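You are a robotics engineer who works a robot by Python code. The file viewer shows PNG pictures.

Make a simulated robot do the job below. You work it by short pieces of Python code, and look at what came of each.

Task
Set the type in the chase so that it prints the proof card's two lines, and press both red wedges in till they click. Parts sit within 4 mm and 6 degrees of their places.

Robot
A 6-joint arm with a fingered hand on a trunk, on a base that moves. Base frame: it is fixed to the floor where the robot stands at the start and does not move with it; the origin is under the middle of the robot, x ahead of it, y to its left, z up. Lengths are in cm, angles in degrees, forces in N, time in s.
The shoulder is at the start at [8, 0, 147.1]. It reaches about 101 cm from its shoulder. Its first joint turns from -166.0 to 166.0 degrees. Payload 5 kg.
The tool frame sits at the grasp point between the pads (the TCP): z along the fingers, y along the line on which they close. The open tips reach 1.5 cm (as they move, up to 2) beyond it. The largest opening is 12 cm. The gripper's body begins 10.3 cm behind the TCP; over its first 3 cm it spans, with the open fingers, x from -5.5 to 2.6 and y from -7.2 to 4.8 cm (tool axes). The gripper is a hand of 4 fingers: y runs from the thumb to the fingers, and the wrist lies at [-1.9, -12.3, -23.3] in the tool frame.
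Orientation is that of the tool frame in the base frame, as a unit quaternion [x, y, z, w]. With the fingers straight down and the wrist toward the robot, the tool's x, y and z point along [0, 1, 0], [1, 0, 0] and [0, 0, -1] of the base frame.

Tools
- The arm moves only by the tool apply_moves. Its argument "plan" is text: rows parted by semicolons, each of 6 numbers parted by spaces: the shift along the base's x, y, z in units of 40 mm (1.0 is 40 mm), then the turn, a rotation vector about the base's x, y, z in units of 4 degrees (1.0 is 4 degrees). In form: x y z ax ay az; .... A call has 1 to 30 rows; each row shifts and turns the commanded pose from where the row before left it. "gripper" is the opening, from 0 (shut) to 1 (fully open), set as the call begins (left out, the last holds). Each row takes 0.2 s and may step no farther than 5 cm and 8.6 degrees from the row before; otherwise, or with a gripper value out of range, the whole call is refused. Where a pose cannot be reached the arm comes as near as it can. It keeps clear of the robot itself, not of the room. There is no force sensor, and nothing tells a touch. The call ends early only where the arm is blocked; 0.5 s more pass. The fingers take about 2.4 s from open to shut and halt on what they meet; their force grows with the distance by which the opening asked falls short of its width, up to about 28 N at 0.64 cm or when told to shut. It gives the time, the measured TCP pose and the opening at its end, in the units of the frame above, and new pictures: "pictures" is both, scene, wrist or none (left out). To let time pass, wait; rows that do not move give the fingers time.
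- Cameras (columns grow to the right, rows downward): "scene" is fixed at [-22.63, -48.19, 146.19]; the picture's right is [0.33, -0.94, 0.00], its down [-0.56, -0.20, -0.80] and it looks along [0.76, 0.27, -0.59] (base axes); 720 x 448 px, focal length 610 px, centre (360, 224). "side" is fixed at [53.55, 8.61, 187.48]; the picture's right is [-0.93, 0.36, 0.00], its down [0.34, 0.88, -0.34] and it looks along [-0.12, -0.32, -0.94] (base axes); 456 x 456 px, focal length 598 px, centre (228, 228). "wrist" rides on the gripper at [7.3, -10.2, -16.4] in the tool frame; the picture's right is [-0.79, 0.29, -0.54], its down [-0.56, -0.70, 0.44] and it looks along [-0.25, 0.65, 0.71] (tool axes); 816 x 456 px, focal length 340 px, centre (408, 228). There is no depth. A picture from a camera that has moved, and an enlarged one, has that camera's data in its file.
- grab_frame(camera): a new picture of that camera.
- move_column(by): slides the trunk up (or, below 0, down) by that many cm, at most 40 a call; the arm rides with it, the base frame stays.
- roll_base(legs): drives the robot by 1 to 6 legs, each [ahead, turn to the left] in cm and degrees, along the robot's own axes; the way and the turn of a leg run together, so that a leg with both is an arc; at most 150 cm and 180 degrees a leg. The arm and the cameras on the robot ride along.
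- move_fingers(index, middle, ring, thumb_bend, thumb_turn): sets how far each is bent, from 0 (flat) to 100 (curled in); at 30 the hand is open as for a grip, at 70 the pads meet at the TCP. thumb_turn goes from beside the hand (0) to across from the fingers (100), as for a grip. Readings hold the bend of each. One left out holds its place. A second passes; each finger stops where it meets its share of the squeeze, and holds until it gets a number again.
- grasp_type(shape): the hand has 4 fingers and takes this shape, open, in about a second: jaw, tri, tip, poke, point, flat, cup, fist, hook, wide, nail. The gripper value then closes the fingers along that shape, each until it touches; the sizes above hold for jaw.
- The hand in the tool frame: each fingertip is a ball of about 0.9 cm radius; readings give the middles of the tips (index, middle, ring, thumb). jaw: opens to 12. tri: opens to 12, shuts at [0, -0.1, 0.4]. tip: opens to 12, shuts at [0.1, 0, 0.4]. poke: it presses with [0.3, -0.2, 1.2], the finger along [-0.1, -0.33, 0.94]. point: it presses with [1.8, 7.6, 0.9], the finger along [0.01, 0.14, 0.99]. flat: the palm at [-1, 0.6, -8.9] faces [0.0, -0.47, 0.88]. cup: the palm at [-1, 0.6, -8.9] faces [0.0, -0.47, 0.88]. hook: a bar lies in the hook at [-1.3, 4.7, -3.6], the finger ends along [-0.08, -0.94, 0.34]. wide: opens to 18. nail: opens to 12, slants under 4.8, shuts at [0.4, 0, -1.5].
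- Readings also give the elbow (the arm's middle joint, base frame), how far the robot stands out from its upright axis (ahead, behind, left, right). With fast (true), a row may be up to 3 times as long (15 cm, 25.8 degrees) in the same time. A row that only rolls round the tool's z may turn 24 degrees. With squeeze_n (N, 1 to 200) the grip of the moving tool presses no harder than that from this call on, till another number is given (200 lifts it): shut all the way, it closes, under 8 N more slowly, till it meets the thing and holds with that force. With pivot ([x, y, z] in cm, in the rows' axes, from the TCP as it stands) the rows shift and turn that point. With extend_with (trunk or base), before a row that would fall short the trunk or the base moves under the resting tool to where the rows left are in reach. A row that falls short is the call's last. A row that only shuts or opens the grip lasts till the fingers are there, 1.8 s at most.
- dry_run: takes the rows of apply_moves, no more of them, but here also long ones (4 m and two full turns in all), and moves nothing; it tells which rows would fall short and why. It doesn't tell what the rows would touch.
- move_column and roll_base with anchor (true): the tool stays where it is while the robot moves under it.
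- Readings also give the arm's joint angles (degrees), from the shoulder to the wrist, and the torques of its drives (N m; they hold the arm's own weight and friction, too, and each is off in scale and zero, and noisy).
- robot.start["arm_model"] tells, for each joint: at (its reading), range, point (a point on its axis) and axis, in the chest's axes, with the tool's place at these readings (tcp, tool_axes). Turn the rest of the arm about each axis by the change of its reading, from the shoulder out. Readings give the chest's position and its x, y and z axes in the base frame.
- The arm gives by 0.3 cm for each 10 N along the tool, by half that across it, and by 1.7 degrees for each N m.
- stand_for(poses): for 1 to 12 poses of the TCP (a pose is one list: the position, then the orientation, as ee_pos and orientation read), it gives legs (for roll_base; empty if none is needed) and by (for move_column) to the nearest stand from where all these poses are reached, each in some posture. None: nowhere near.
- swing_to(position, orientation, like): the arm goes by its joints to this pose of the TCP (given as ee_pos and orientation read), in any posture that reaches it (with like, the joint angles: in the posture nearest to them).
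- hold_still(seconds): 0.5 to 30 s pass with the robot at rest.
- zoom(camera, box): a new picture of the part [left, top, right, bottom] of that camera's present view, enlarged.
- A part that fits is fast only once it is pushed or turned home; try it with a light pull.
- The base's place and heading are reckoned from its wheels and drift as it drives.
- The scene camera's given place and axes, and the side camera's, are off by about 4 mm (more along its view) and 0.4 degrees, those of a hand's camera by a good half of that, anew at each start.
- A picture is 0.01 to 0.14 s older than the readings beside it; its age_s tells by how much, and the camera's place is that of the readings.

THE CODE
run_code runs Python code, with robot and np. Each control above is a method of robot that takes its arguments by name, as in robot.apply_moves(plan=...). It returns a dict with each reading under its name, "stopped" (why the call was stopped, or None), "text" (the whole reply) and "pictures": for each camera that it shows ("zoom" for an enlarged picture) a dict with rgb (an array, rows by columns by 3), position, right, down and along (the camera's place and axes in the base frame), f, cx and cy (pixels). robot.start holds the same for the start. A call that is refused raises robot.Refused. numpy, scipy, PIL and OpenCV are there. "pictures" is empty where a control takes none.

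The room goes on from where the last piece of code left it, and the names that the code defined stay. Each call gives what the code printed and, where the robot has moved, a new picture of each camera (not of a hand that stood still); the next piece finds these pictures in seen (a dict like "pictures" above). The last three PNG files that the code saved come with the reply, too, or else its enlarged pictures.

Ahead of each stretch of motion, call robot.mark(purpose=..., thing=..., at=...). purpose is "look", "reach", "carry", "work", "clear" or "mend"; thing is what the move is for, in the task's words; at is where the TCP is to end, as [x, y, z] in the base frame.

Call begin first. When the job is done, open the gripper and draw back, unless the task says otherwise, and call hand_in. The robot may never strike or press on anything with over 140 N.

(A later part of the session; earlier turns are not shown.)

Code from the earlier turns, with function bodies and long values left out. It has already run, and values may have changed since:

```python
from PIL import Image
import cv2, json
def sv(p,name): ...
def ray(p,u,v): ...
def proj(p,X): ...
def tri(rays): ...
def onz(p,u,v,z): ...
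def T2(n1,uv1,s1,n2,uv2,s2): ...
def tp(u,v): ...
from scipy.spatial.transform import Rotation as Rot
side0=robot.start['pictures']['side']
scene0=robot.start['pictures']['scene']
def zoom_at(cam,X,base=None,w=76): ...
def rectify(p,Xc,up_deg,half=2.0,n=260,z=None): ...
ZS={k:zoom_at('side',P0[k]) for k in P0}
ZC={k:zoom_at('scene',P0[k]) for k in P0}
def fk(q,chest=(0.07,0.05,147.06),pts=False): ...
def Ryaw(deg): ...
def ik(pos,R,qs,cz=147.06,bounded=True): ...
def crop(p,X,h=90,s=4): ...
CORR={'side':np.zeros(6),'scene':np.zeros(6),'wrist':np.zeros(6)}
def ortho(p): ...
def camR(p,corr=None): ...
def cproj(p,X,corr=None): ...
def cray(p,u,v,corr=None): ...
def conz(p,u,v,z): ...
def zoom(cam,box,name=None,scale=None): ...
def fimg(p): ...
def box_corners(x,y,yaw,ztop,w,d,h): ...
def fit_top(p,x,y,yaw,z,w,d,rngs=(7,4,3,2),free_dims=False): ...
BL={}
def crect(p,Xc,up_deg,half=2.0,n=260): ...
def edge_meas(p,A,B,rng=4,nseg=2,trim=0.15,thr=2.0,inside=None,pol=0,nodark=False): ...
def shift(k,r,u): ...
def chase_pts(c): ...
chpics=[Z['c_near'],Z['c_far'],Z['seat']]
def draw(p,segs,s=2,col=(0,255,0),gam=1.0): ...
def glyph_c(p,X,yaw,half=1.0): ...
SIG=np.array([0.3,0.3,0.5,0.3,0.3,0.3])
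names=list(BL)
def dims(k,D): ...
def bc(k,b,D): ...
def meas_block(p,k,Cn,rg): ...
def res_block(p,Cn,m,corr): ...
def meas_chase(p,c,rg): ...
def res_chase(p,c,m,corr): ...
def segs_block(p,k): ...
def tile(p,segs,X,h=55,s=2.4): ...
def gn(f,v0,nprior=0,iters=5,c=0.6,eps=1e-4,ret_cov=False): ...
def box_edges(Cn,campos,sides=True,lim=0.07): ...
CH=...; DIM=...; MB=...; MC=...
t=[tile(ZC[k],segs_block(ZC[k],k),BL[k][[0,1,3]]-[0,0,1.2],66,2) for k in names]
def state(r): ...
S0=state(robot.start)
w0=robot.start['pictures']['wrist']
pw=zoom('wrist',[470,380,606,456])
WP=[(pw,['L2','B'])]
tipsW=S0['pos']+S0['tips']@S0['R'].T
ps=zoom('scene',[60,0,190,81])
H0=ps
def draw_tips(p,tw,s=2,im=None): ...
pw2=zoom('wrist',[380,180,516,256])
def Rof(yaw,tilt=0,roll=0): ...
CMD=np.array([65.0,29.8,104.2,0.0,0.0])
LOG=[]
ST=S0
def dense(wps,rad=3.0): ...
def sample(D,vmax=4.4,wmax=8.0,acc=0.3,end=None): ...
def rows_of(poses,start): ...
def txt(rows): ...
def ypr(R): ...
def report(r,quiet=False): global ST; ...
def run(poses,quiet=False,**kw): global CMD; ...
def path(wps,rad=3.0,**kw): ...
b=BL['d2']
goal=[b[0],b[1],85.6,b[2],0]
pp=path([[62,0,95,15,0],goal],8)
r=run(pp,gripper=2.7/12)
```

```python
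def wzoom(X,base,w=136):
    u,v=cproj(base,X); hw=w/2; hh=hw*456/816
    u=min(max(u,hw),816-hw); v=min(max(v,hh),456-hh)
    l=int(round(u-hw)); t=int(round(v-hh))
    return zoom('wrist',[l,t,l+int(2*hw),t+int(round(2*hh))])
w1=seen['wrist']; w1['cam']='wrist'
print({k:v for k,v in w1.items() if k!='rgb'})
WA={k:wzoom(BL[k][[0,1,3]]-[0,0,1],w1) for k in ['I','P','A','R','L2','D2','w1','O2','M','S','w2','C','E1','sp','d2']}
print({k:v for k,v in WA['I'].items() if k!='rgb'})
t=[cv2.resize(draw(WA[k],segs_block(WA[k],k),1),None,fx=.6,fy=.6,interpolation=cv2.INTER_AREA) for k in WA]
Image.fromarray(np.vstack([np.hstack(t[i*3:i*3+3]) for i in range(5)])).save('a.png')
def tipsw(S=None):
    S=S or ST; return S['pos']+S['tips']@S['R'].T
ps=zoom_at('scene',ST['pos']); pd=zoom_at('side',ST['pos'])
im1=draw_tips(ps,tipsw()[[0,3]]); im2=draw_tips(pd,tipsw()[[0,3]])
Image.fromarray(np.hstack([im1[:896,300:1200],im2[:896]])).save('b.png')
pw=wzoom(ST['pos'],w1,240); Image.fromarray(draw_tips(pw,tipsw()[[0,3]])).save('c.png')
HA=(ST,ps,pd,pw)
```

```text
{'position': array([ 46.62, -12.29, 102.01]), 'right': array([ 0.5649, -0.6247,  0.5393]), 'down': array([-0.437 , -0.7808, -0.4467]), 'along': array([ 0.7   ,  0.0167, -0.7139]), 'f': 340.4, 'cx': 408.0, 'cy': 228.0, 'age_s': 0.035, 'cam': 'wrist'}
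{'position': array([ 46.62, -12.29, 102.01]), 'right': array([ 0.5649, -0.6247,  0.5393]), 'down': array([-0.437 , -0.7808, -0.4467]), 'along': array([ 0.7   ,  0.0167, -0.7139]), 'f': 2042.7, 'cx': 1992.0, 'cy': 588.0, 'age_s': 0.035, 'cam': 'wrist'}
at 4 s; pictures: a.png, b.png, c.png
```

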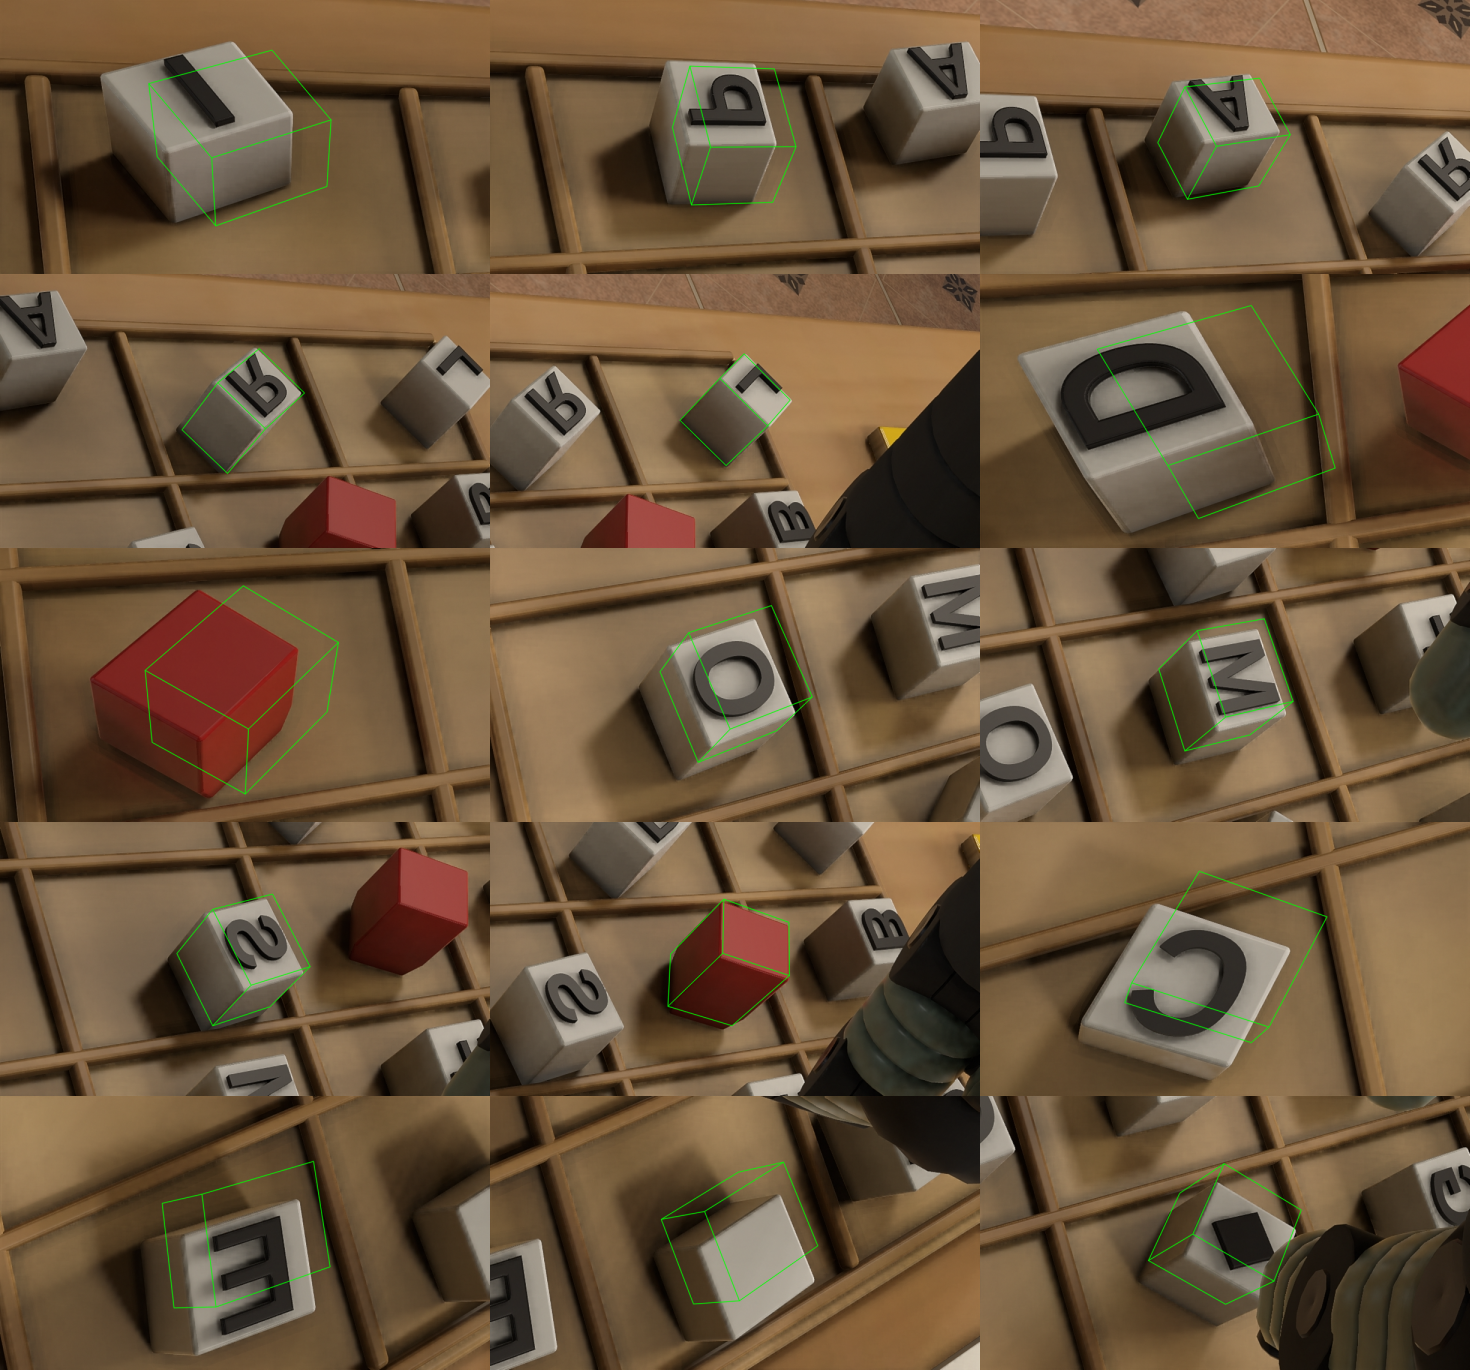

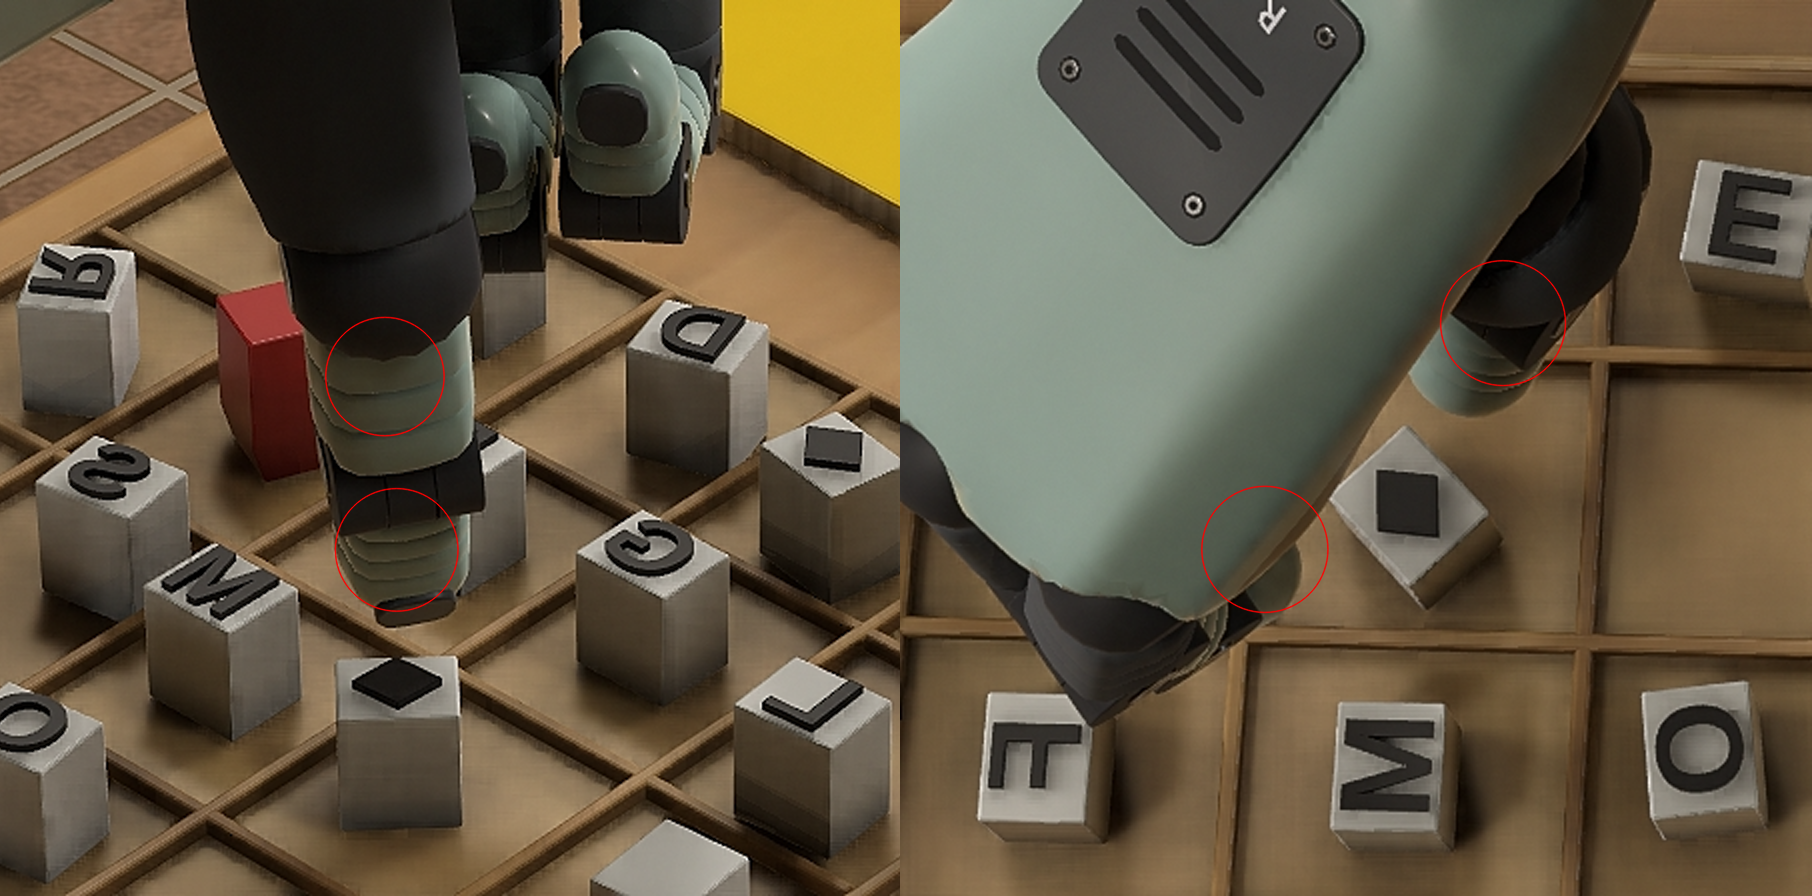

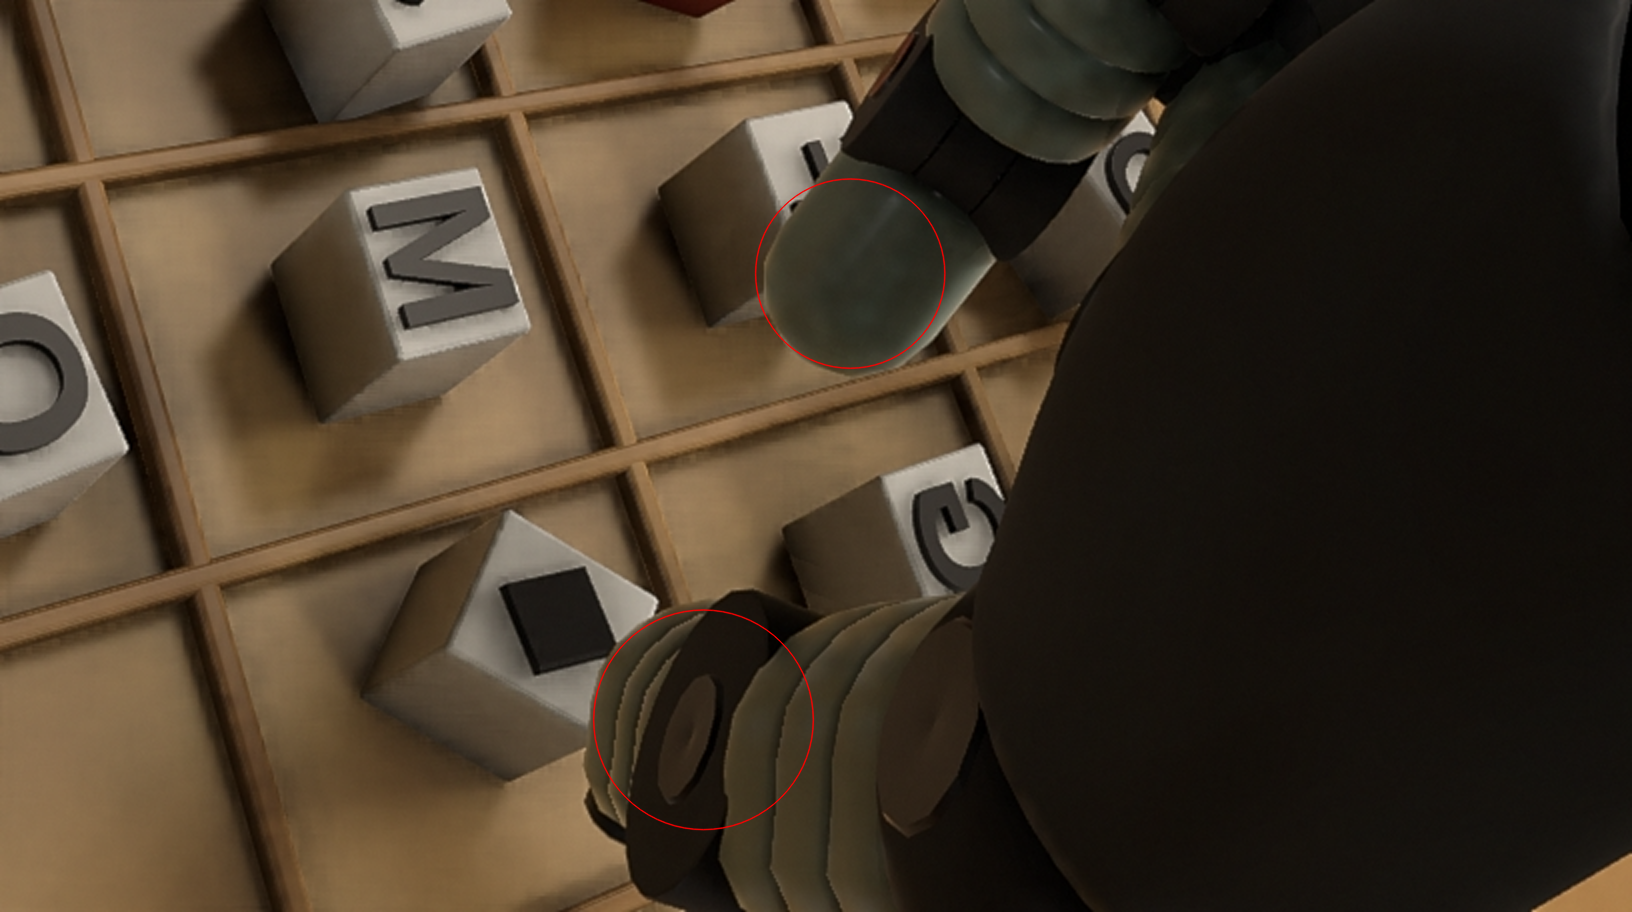

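```python
POSE={}   # per wrist stop: small pose error
def camR(p,corr=None):
    corr=corr or CORR
    key=(p['cam'],p.get('pid'),tuple(p['position']))
    cache=corr.setdefault('_c',{}) if corr is not CORR else {}
    if key in cache: return cache[key]
    c=corr[p['cam']]
    if 'R0' not in p: p['R0']=ortho(p)
    R=p['R0']; t=np.array(p['position'],float)
    R,t=R@Rot.from_rotvec(np.radians(c[3:])).as_matrix(), t+R@c[:3]
    e=corr.get(('p',p.get('pid')))
    if e is not None:
        Re=Rot.from_rotvec(np.radians(e[3:])).as_matrix(); c0=p['tcp']; R=Re@R; t=c0+Re@(t-c0)+e[:3]
    cache[key]=(R,t)
    return R,t
pw0=WP[0][0]
def tag(p,pid,S): p['pid']=pid; p['tcp']=S['pos'].copy(); CORR.setdefault(('p',pid),np.zeros(6))
tag(pw0,0,S0)
for k in WA: tag(WA[k],1,ST)
WOBS=[('L2',pw0),('B',pw0)]+[(k,WA[k]) for k in WA if k!='d2']
order=list(WA); PTS=[]
def addpt(k,p,g,a):
    Cn=bc(k,BL[k],DIM); i=np.argmin(np.linalg.norm(cproj(p,Cn)-g,axis=1)); PTS.append((k,p,i,np.array(a))); print(k,i,np.linalg.norm(cproj(p,Cn[i])-g).round(1),end='; ')
for k,g,a in [('I',(272,51),(233,42)),('I',(149,85),(101,75)),('C',(1199,871),(1156,903)),('C',(1327,917),(1290,950)),('sp',(783,1162),(779,1195)),('L2',(745,354),(746,355)),('D2',(1251,305),(1187,311)),('D2',(1099,349),(1019,354)),('E1',(314,1161),(299,1199)),('E1',(330,1267),(315,1309))]:
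    i=order.index(k); o=np.array([490*(i%3),274*(i//3)]); addpt(k,WA[k],(np.array(g)-o)/.6,(np.array(a)-o)/.6)
addpt('L2',pw0,np.array([706,369])/2,np.array([735,419])/2); addpt('B',pw0,np.array([912,662])/2,np.array([944,717])/2)
SA=HA[0]
TIPS=[(HA[2],tipsw(SA)[3],np.array([1475-900,352])/2,0.1),(HA[2],tipsw(SA)[0],np.array([1243-900,572])/2,0.15),
      (HA[3],tipsw(SA)[0],np.array([857,282])/2,0.08),(HA[1],tipsw(SA)[3],np.array([403+300,562])/2,0.15),
      (H0,tipsw(S0)[3],np.array([400,808])/2,0.15),(H0,tipsw(S0)[1],np.array([996,532])/2,0.15),(H0,tipsw(S0)[2],np.array([1096,523])/2,0.15),
      (pw2,tipsw(S0)[0],np.array([490,442])/2,0.08),(pw2,tipsw(S0)[1],np.array([762,648])/2,0.1)]
SIGW=np.array([0.2,0.2,0.25,0.2,0.2,0.2]); SIGP=np.array([.04,.04,.04,.08,.08,.08])
COBS=[]
def bundle(MB,MC,PTS=(),extra=None,iters=5,c=0.6,verbose=True):
    global DIM,CH,COV
    pids=[k for k in CORR if isinstance(k,tuple)]; n0=36+6*len(pids)
    def f(v):
        corr={'side':v[:6],'scene':v[6:12],'wrist':v[12:18]}; D=v[18:26]; cch=v[26:36]
        for i,k in enumerate(pids): corr[k]=v[36+6*i:42+6*i]
        B=dict(zip(names,v[n0:].reshape(-1,3))); Cs={k:bc(k,B[k],D) for k in names}
        r=[res_block(p,Cs[k],m,corr)*(0.3 if p['cam']=='wrist' else 1) for k,p,m in MB]+[res_chase(p,cch,m,corr)*(0.3 if p['cam']=='wrist' else 1) for p,m in MC]
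        pr=[(cproj(p,Cs[k][i],corr)-a)*0.2 for k,p,i,a in PTS]
        pr+=[(cproj(p,X,corr)-a)/p['f']*np.linalg.norm(X-p['position'])/s*0.5 for p,X,a,s in TIPS]
        pr+=[v[:18]/np.r_[SIG,SIG,SIGW]*0.5,v[36:n0]/np.tile(SIGP,len(pids))*0.5]
        if extra: pr+=[extra(corr)]
        pr=np.concatenate(pr); f.np=len(pr)
        return np.r_[np.concatenate(r),pr]
    v0=np.r_[CORR['side'],CORR['scene'],CORR['wrist'],DIM,CH,np.concatenate([CORR[k] for k in pids]),np.array([BL[k][:3] for k in names]).ravel()]
    f(v0); v,r,COV=gn(f,v0,f.np,iters,c,ret_cov=True); COV*=0.25
    CORR['side']=v[:6];CORR['scene']=v[6:12];CORR['wrist']=v[12:18];DIM=v[18:26];CH=v[26:36]
    for i,k in enumerate(pids): CORR[k]=v[36+6*i:42+6*i]
    for k,b in zip(names,v[n0:].reshape(-1,3)): BL[k]=np.r_[b,DIM[0]+dims(k,DIM)[2]]
    if verbose: print('\ncams',v[:18].round(2),'\nDIM',DIM.round(3),'\nCH',CH.round(3),'\npose',v[36:n0].round(2),'med',np.median(np.abs(r)).round(3),'sd z,chx,chy,yaw',np.sqrt(np.diag(COV))[[18,26,27,28]].round(3))
    return r
MB0=MB; MC0=MC
r=bundle(MB0,MC0,PTS,iters=7)
for rg in (8,5):
    MW=[(k,p,meas_block(p,k,bc(k,BL[k],DIM),rg)) for k,p in WOBS]
    r=bundle(MB0+MW,MC0)
print([((cproj(p,X)-a)/p['f']*np.linalg.norm(X-p['position'])).round(2) for p,X,a,s in TIPS])
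t=[cv2.resize(draw(WA[k],segs_block(WA[k],k),1),None,fx=.6,fy=.6,interpolation=cv2.INTER_AREA) for k in WA]
Image.fromarray(np.vstack([np.hstack(t[i*3:i*3+3]) for i in range(5)])).save('a.png')
print(BL['d2'])
```

```text
I 2 1.4; I 3 2.4; C 1 0.7; C 0 0.3; sp 2 1.0; L2 3 1.6; D2 1 1.0; D2 2 3.0; E1 0 1.0; E1 3 0.4; L2 3 0.1; B 1 0.5; 
cams [ 0.32 -0.1   0.25 -0.14 -0.04  0.39 -0.16 -0.24 -1.03 -0.17  0.21  0.08
 -0.04 -0.1   0.25 -0.05  0.12 -0.13] 
DIM [78.994  1.863  1.568  2.113  1.741  2.747  1.823  1.553] 
CH [ 32.699 -39.363 -25.708  80.143  22.878   6.169   4.97   19.218   1.696
   4.383] 
pose [-0.02 -0.01 -0.   -0.01  0.03 -0.05  0.03 -0.01  0.01 -0.02 -0.03  0.04] med 0.213 sd z,chx,chy,yaw [0.096 0.084 0.09  0.086]

cams [ 0.31 -0.13  0.28 -0.15 -0.05  0.37 -0.13 -0.25 -0.99 -0.17  0.19  0.06
 -0.08 -0.1   0.26 -0.06  0.19 -0.11] 
DIM [79.022  1.862  1.569  2.114  1.741  2.751  1.82   1.552] 
CH [ 32.723 -39.358 -25.687  80.17   22.865   6.166   4.968  19.207   1.695
   4.38 ] 
pose [-0.02 -0.   -0.    0.01  0.04 -0.05  0.03 -0.01  0.01 -0.03 -0.05  0.03] med 0.21 sd z,chx,chy,yaw [0.09  0.082 0.088 0.082]

cams [ 0.31 -0.13  0.27 -0.15 -0.05  0.36 -0.13 -0.25 -1.   -0.17  0.19  0.06
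 -0.07 -0.09  0.27 -0.05  0.19 -0.11] 
DIM [79.019  1.863  1.569  2.114  1.741  2.749  1.816  1.55 ] 
CH [ 32.723 -39.36  -25.686  80.168  22.867   6.166   4.968  19.209   1.695
   4.381] 
pose [-0.02 -0.01 -0.    0.01  0.03 -0.05  0.03 -0.01  0.01 -0.03 -0.05  0.03] med 0.206 sd z,chx,chy,yaw [0.09  0.082 0.088 0.082]
[array([ 0.03, -0.08]), array([-0.05,  0.02]), array([-0.07,  0.03]), array([ 0.03, -0.06]), array([ 0.07, -0.08]), array([-0.08, -0.  ]), array([0.03, 0.05]), array([-0.01, -0.02]), array([-0.01, -0.1 ])]
[ 58.43065429 -15.07183308  22.39674292  81.13247217]
at 4 s; pictures: a.png
```

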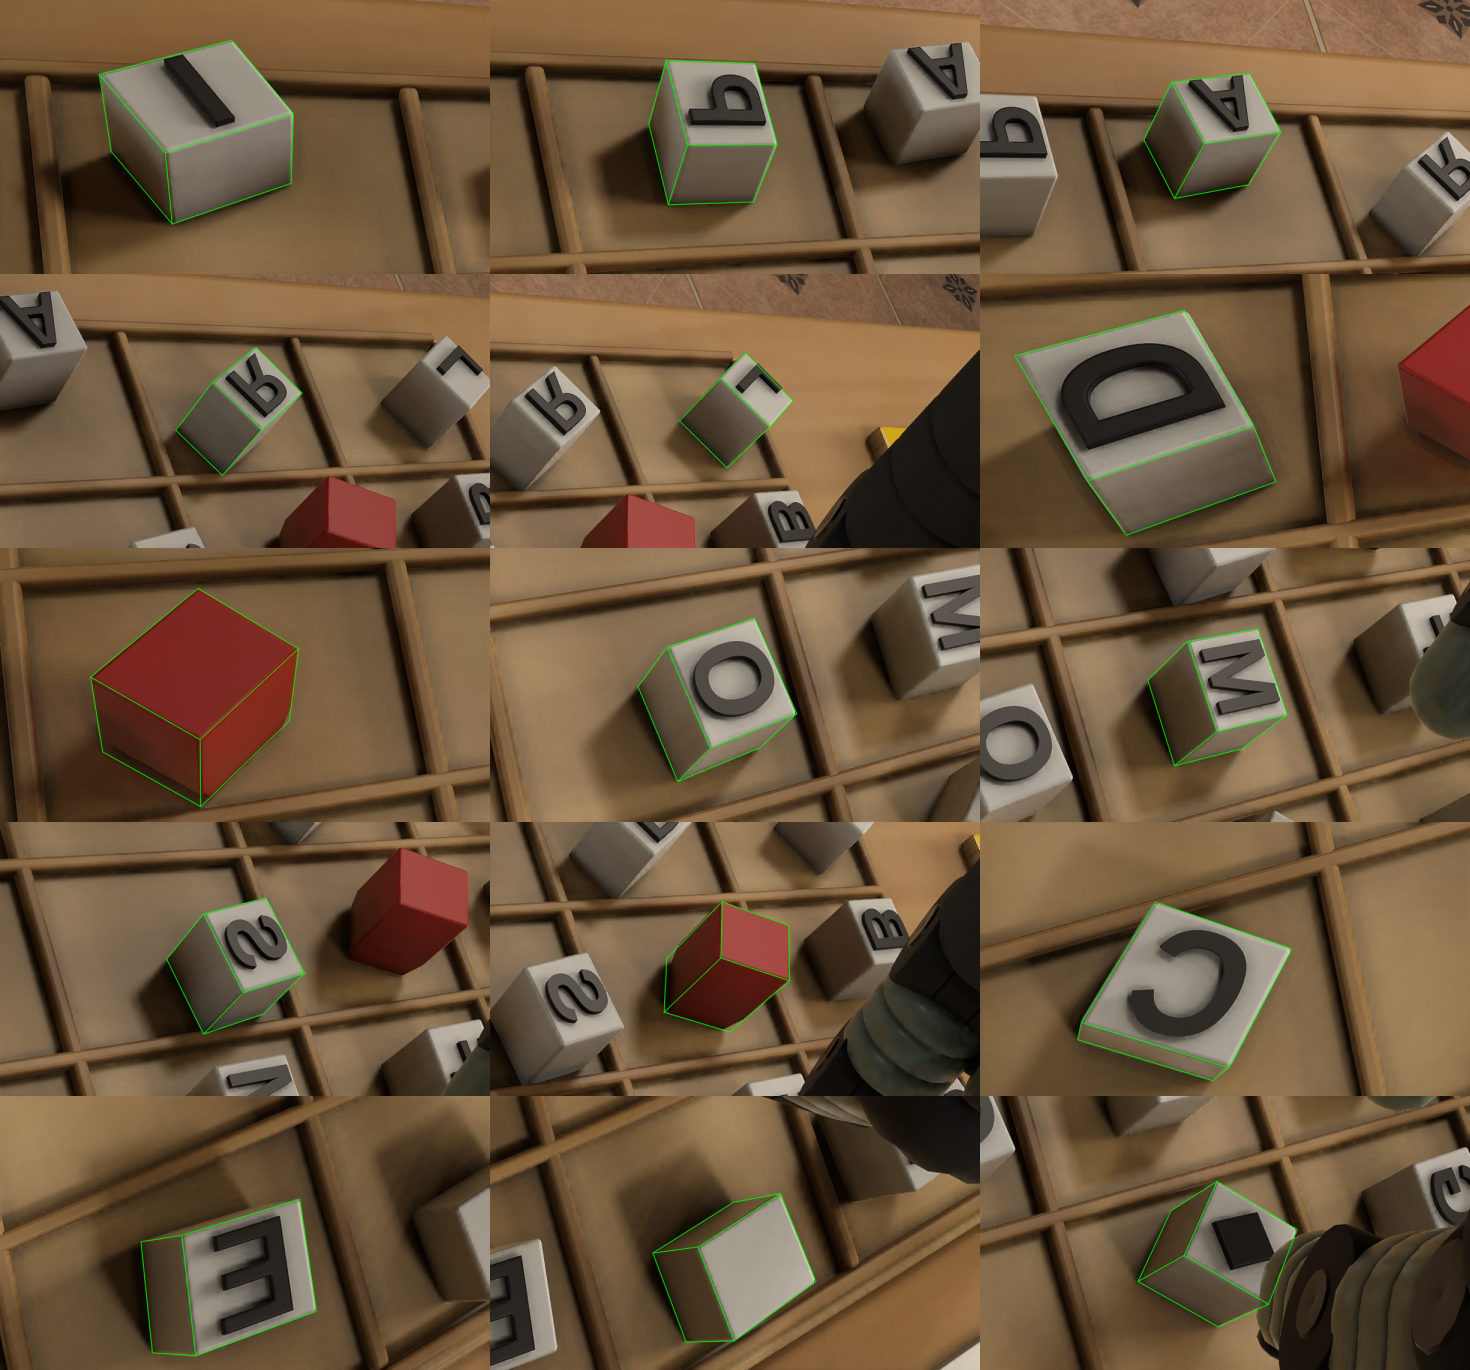

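```python
PINCH=np.array([0.06,-0.08,0.43])   # middle between the pads, tool frame
def grip_pose(k,yaw,tilt=0,depth=0.42):
    b=BL[k]; X=np.array([b[0],b[1],b[3]-depth]); return np.r_[X-Rof(yaw,tilt)@PINCH,yaw,tilt]
g=grip_pose('d2',BL['d2'][2]); print(g)
r=run(path([g+[0,0,2.5,0,0],g+[0,0,0.08,0,0]],1.0,vmax=2.0)); print(ST['tips'],ST['q'])
def fresh():
    p=robot.grab_frame(camera='wrist')['pictures']['wrist']; p['cam']='wrist'; return p
w=fresh(); pw=wzoom(BL['d2'][[0,1,3]],w,180)
Image.fromarray(draw_tips(pw,tipsw()[[0,3]],im=draw(pw,segs_block(pw,'d2'),2))).save('a.png')
ps=zoom_at('scene',ST['pos']); pd=zoom_at('side',ST['pos'])
im1=draw_tips(ps,tipsw()[[0,3]]); im2=draw_tips(pd,tipsw()[[0,3]])
Image.fromarray(np.hstack([im1[:896,300:1200],im2[:896]])).save('b.png')
```

```text
[ 58.52748077 -15.09682572  81.14247217  22.39674292   0.        ]
t 5.9 pos [ 58.45 -15.19  81.18] err [-0.08 -0.09 -0.04] yaw err 0.29 tilt 0.22 roll -0.13 w 2.67 chest z 147.06 stopped None
[[ 0.12  2.15  0.47]
 [-1.09 -0.36 -5.46]
 [-3.37 -0.9  -6.5 ]
 [ 0.01 -2.47  0.39]] [ 28.5  10.7   0.   80.2  30.5 -68.6 -56.8]
at 6 s; pictures: scene, wrist, side, a.png, b.png
```

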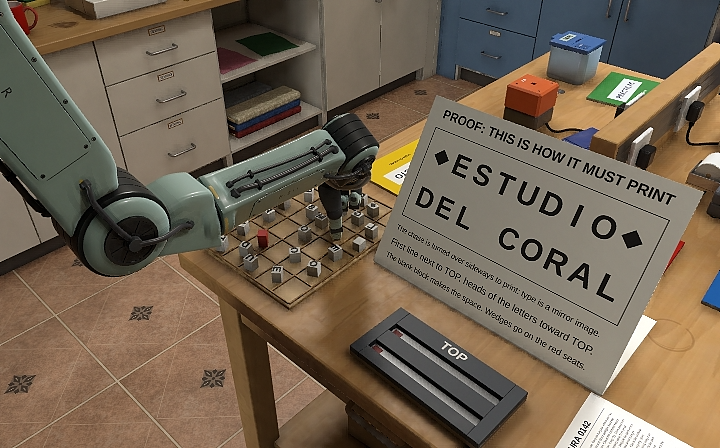

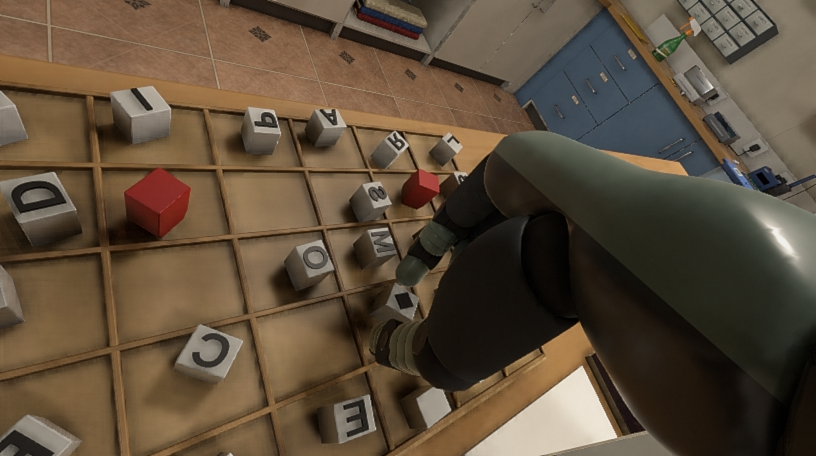

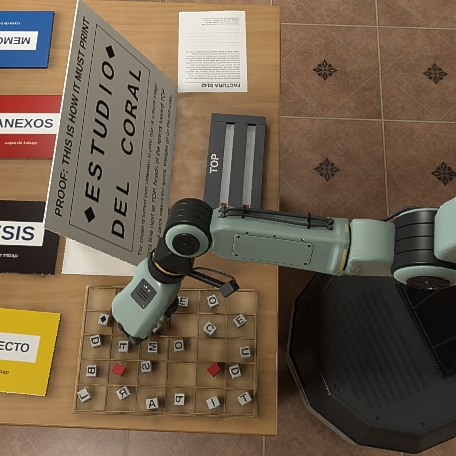

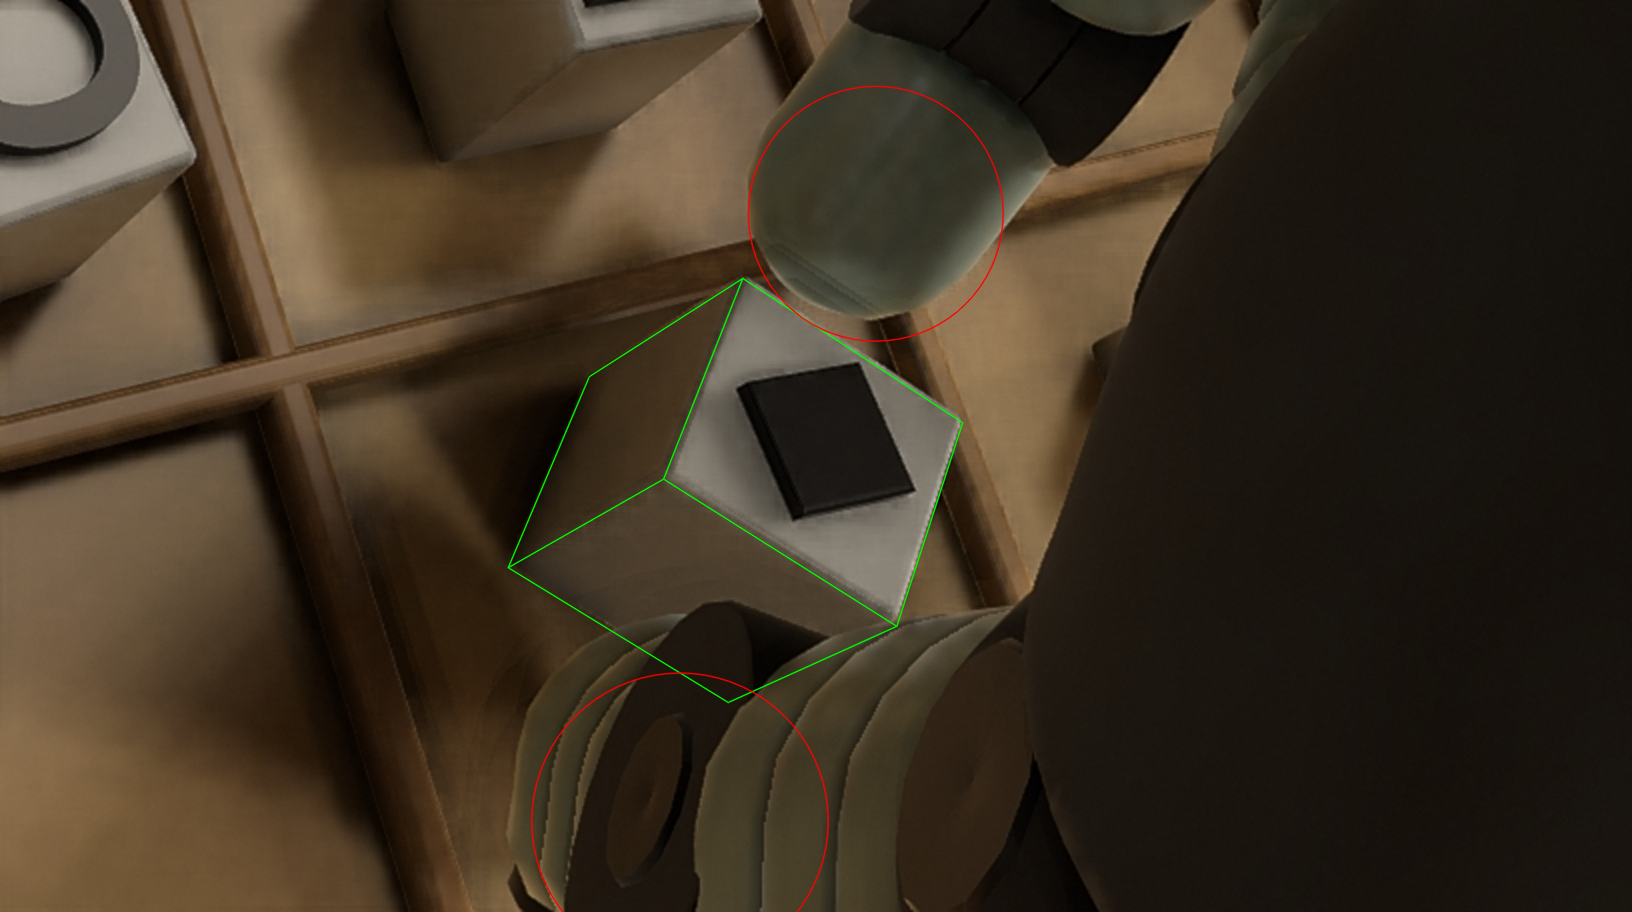

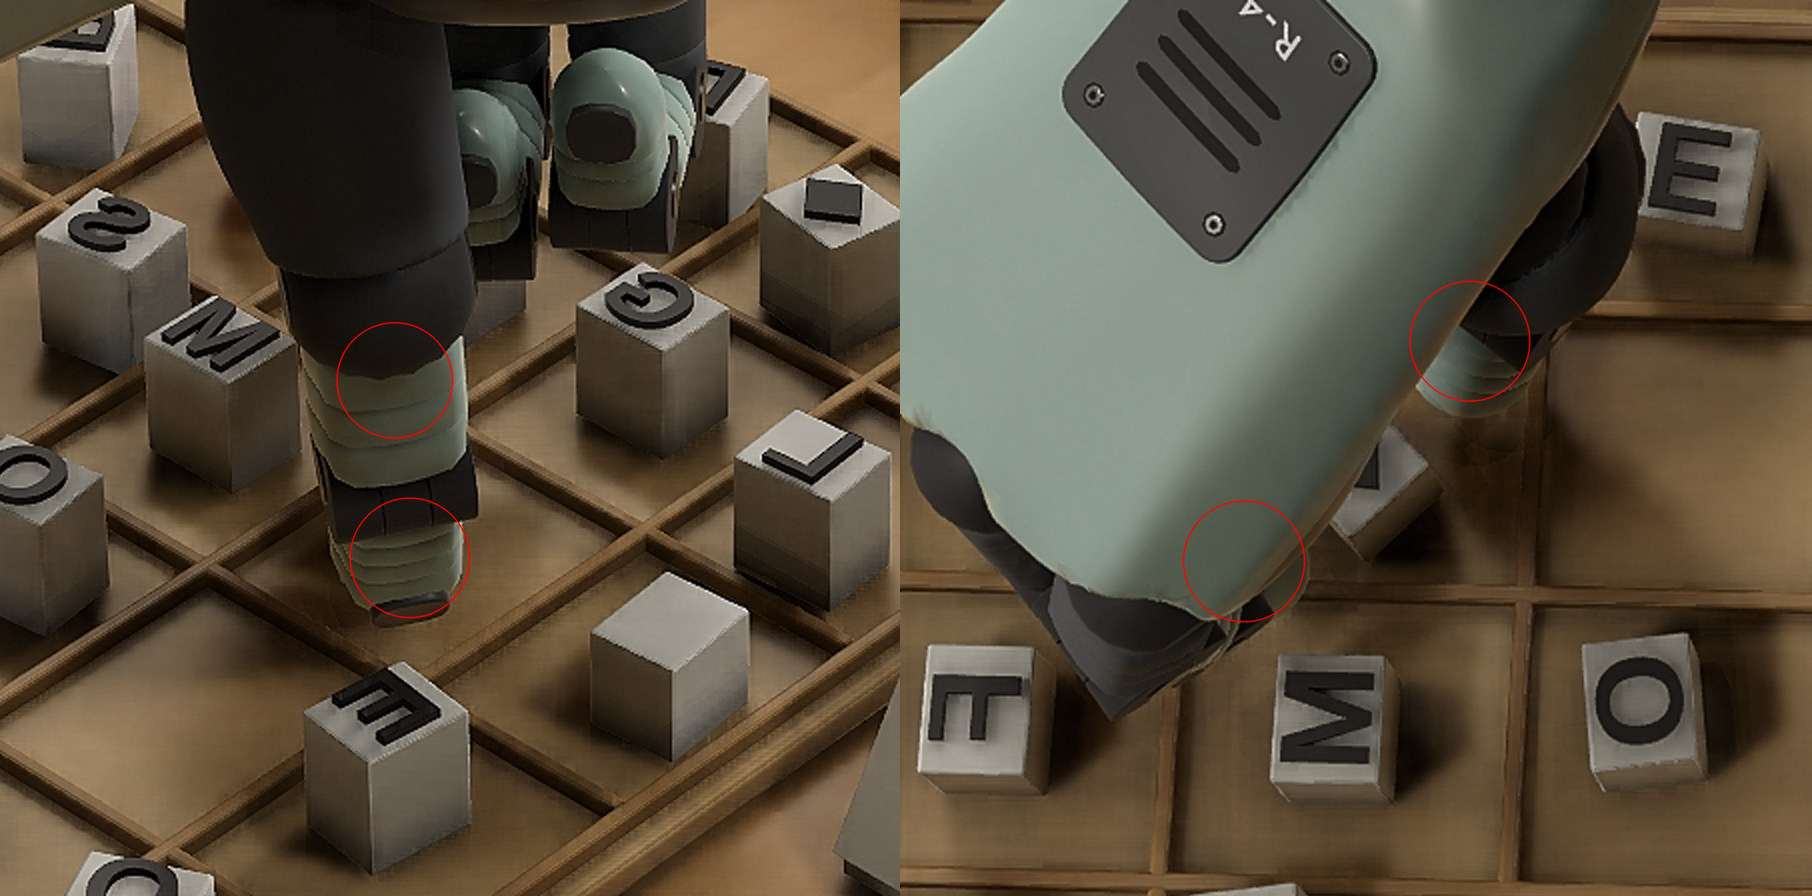

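```python
PID=1
def add_wrist(keys,w,rg=6):
    global PID
    PID+=1; out=[]
    for k in keys:
        p=wzoom(BL[k][[0,1,3]]-[0,0,1],w); tag(p,PID,ST); out.append((k,p,meas_block(p,k,bc(k,BL[k],DIM),rg)))
    return out
MW+=add_wrist(['I','P','A','R','L2','w1','O2','M','S','C','E1'],w)
def grip(width,**kw):
    r=robot.apply_moves(plan='0 0 0 0 0 0',gripper=width/12,**kw); report(r); return r
r=grip(0,squeeze_n=10); print(ST['tips'],ST['w'])
w=fresh(); pw=wzoom(BL['d2'][[0,1,3]],w,136)
Image.fromarray(draw_tips(pw,tipsw()[[0,3]],im=draw(pw,segs_block(pw,'d2'),2))).save('a.png')
```

```text
t 7.4 pos [ 58.44 -15.19  81.18] err [-0.09 -0.09 -0.04] yaw err 0.29 tilt 0.19 roll -0.29 w 1.35 chest z 147.06 stopped None
[[ 0.21  1.49  0.42]
 [-1.1  -0.5  -6.19]
 [-3.37 -0.77 -7.1 ]
 [ 0.01 -1.46  0.34]] 1.35
at 7 s; pictures: scene, wrist, side, a.png
```

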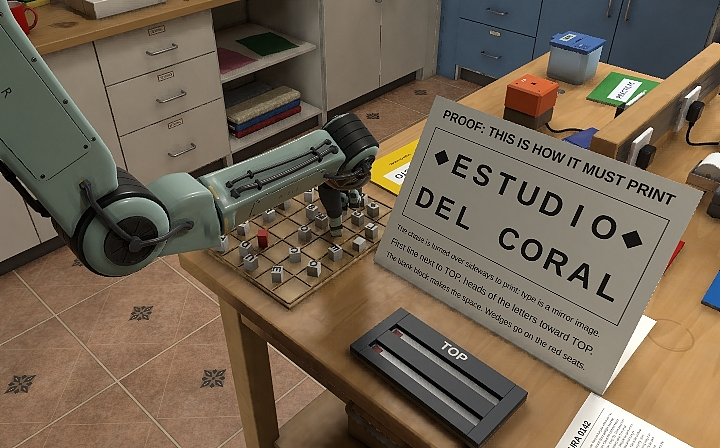

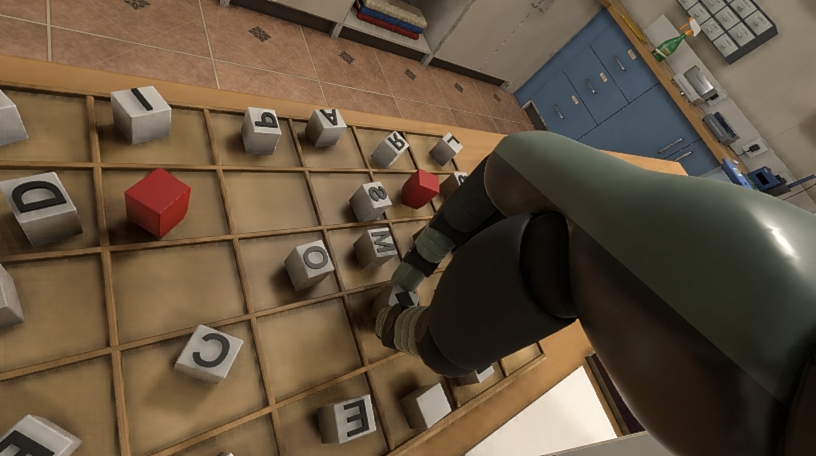

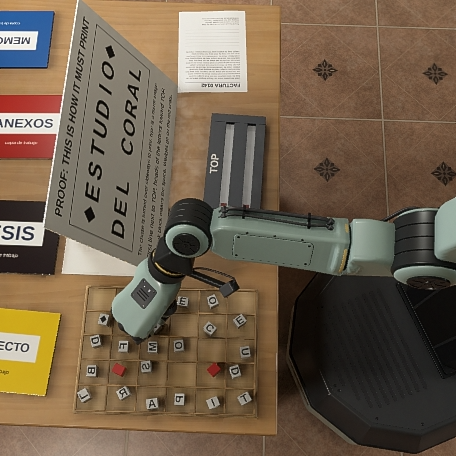

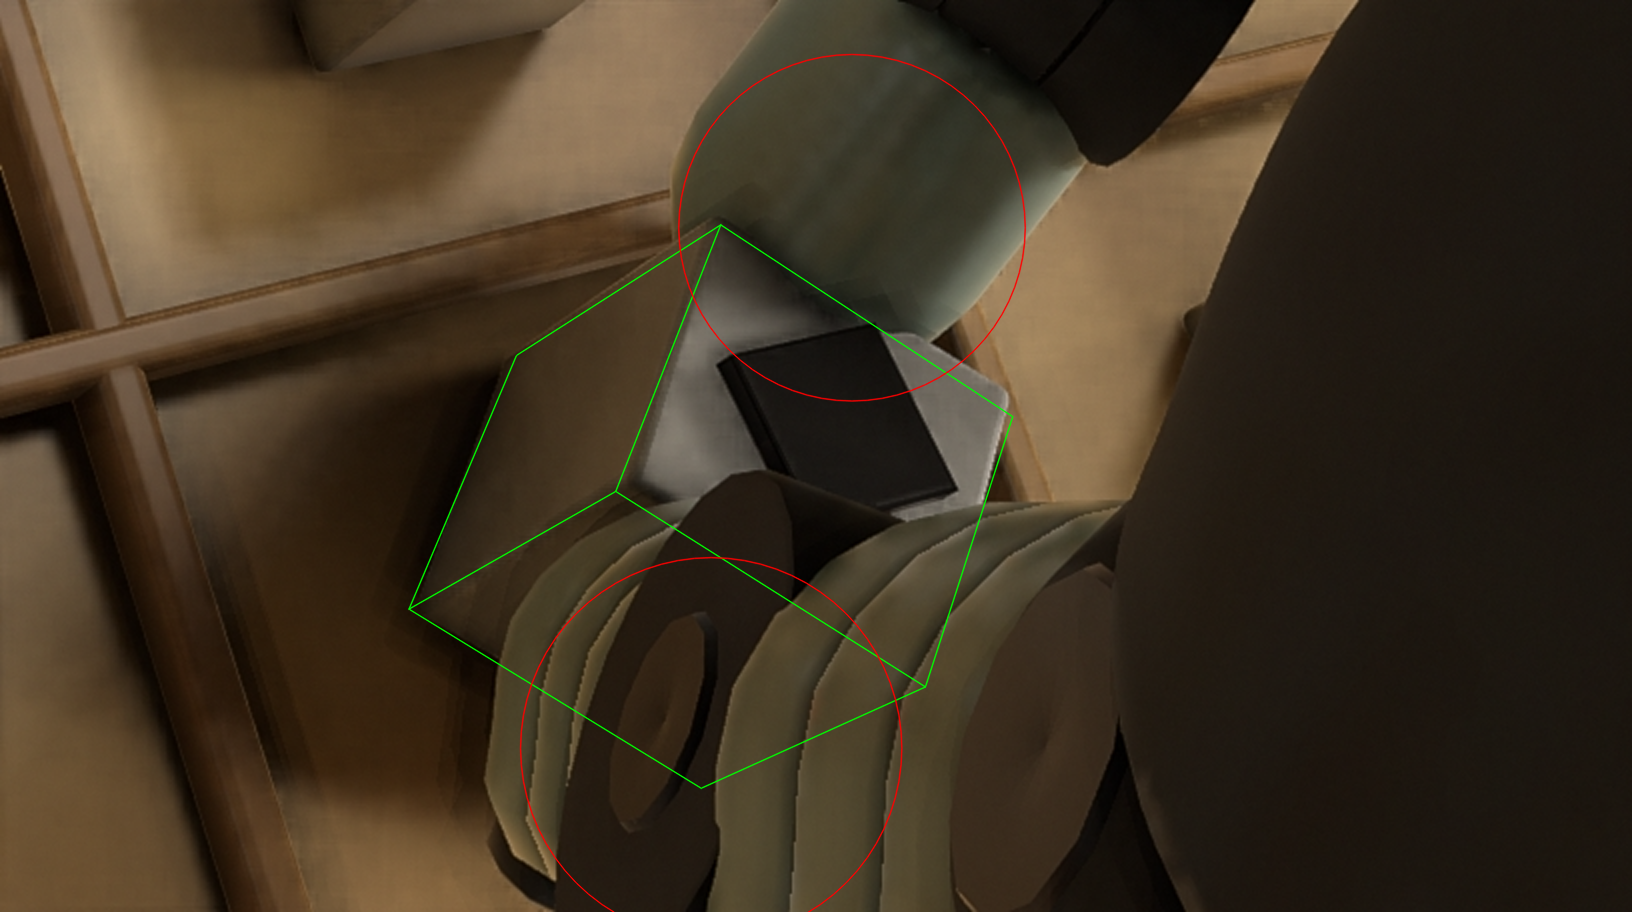

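```python
cd=[tri([cray(side0,*a),cray(scene0,*b)])[0] for a,b in [((45,228),(438,96)),((163,277),(374,261)),((77,0),(701,189))]]
CARD=(cd[1],cd[0]-cd[1],cd[2]-cd[0]); print(np.round(cd,2))
def card_dist(X):
    o,a,b=CARD; la=np.linalg.norm(a); lb=np.linalg.norm(b); ea=a/la; eb=b/lb; d=X-o
    return np.linalg.norm(d-np.clip(d@ea,0,la)[...,None]*ea-np.clip(d@eb,0,lb)[...,None]*eb,axis=-1)
def chain(P,rs,n=5):
    P=np.array(P,float); return [np.r_[P[i]+(P[i+1]-P[i])*t,rs[i]+(rs[i+1]-rs[i])*t] for i in range(len(P)-1) for t in np.linspace(0,1,n)]
def boxpts(lo,hi,r=1.0):
    g=[np.linspace(l+r,h-r,max(2,int((h-l)/1.2))) for l,h in zip(lo,hi)]; return [np.r_[x,y,z,r] for x in g[0] for y in g[1] for z in g[2]]
HAND=np.array(chain([(0.1,2.1,0.45),(0.4,3.6,-1.3),(0.7,4.8,-3.8),(0.8,3.8,-9)],[0.95,1.1,1.2,1.3])+chain([(0,-2.4,0.35),(0,-3.9,-1.6),(0,-4.8,-4.6),(0,-4.8,-9)],[1.05,1.3,1.5,2.2])
  +boxpts((-4.8,-1.8,-9),(0,5.5,-3.3))+boxpts((-6,-7.2,-15.5),(2.9,4.8,-8))+chain([(-1.9,-5,-14),(-1.9,-12.3,-23.3)],[4.5,6.5])+[np.r_[7.3,-10.2,-16.4,3]]+[np.r_[0,0,1.5,1.3]])
def clearance(poses):
    out=[]
    for p in np.atleast_2d(poses):
        X=p[:3]+HAND[:,:3]@Rof(p[3],p[4]).T; out.append((card_dist(X)-HAND[:,3]).min())
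    return np.array(out)
for k in names:
    if k in 'GFMBP': continue
    yw=BL[k][2]; print(k,round(yw),[(t,clearance(grip_pose(k,yw,t))[0].round(1)) for t in (0,-15,15)])
def ch_axes():
    a=np.radians(CH[2]); return np.array([np.sin(a),-np.cos(a),0]),np.array([np.cos(a),np.sin(a),0])
def chw(r,u,z):   # chase coords -> base; r toward far end, u toward TOP, z above chase top
    rt,up=ch_axes(); return np.array([CH[0],CH[1],CH[3]+z])+r*rt+u*up
def wch(X):
    rt,up=ch_axes(); d=np.asarray(X)-CH[[0,1,3]]; return np.stack([d@rt,d@up,d[...,2]],-1)
def slot(line,i): return CH[7]/2-0.96-1.905*i, (CH[9]/2 if line==1 else -CH[9]/2)
rr,uu=slot(1,0)
hover=np.r_[chw(rr-0.35,uu,2.12+0.7),CH[2],0]
pp=path([CMD+[0,0,4.8,0,0],[47,-21,86.3,0,0],hover+[0,0,2.5,0,0],hover],[1.6,8,2.0])
print(len(pp),clearance(pp).round(1)); print(robot.dry_run(plan=txt(rows_of(pp,CMD)))['text'])
robot.mark(purpose='carry',thing='type: first diamond',at=list(chw(rr,uu,1.5)))
r=run(pp); print(ST['tips'])
```

```text
[[ 67.73 -29.62 104.39]
 [ 54.11 -23.69  78.57]
 [ 51.47 -67.47 104.75]]
L1 -18 [(0, np.float64(-0.9)), (-15, np.float64(1.2)), (15, np.float64(-0.9))]
sp -109 [(0, np.float64(-0.3)), (-15, np.float64(-0.7)), (15, np.float64(0.1))]
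E1 59 [(0, np.float64(4.5)), (-15, np.float64(4.7)), (15, np.float64(1.8))]
O1 3 [(0, np.float64(6.6)), (-15, np.float64(8.0)), (15, np.float64(5.2))]
d1 -34 [(0, np.float64(2.7)), (-15, np.float64(5.7)), (15, np.float64(-0.8))]
d2 22 [(0, np.float64(4.6)), (-15, np.float64(6.7)), (15, np.float64(1.9))]
C 29 [(0, np.float64(10.6)), (-15, np.float64(12.0)), (15, np.float64(8.7))]
E2 105 [(0, np.float64(11.2)), (-15, np.float64(12.9)), (15, np.float64(7.0))]
D1 -5 [(0, np.float64(5.1)), (-15, np.float64(7.6)), (15, np.float64(0.9))]
O2 -14 [(0, np.float64(9.2)), (-15, np.float64(10.7)), (15, np.float64(6.7))]
U 167 [(0, np.float64(12.9)), (-15, np.float64(9.4)), (15, np.float64(16.7))]
w2 -137 [(0, np.float64(11.7)), (-15, np.float64(10.8)), (15, np.float64(12.1))]
S -14 [(0, np.float64(11.4)), (-15, np.float64(13.6)), (15, np.float64(8.1))]
w1 -69 [(0, np.float64(15.5)), (-15, np.float64(15.7)), (15, np.float64(15.2))]
D2 -5 [(0, np.float64(17.5)), (-15, np.float64(19.0)), (15, np.float64(15.6))]
L2 -170 [(0, np.float64(17.5)), (-15, np.float64(14.4)), (15, np.float64(18.9))]
R -80 [(0, np.float64(14.6)), (-15, np.float64(15.3)), (15, np.float64(13.6))]
A -102 [(0, np.float64(17.3)), (-15, np.float64(17.4)), (15, np.float64(17.2))]
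I -88 [(0, np.float64(19.7)), (-15, np.float64(19.7)), (15, np.float64(19.8))]
T -82 [(0, np.float64(21.7)), (-15, np.float64(21.5)), (15, np.float64(21.8))]
15 [5.  5.8 5.7 4.7 5.  6.5 7.4 8.  8.4 8.7 9.1 9.5 9.6 8.9 8.6]
every row is in reach
fingertips at the last pose, as now bent (base frame): [[32.5, -48.3, 82.4], [30.1, -48.6, 89.1], [28.9, -50.4, 90.0], [29.7, -47.2, 82.6]]
t 10.8 pos [ 30.98 -47.74  82.88] err [-0.12  0.04 -0.11] yaw err 0.37 tilt 0.12 roll 0.19 w 1.34 chest z 147.06 stopped None
[[ 0.21  1.49  0.42]
 [-1.14 -0.3  -6.94]
 [-3.38 -0.5  -7.78]
 [ 0.01 -1.45  0.24]]
at 11 s; pictures: scene, wrist, side
```

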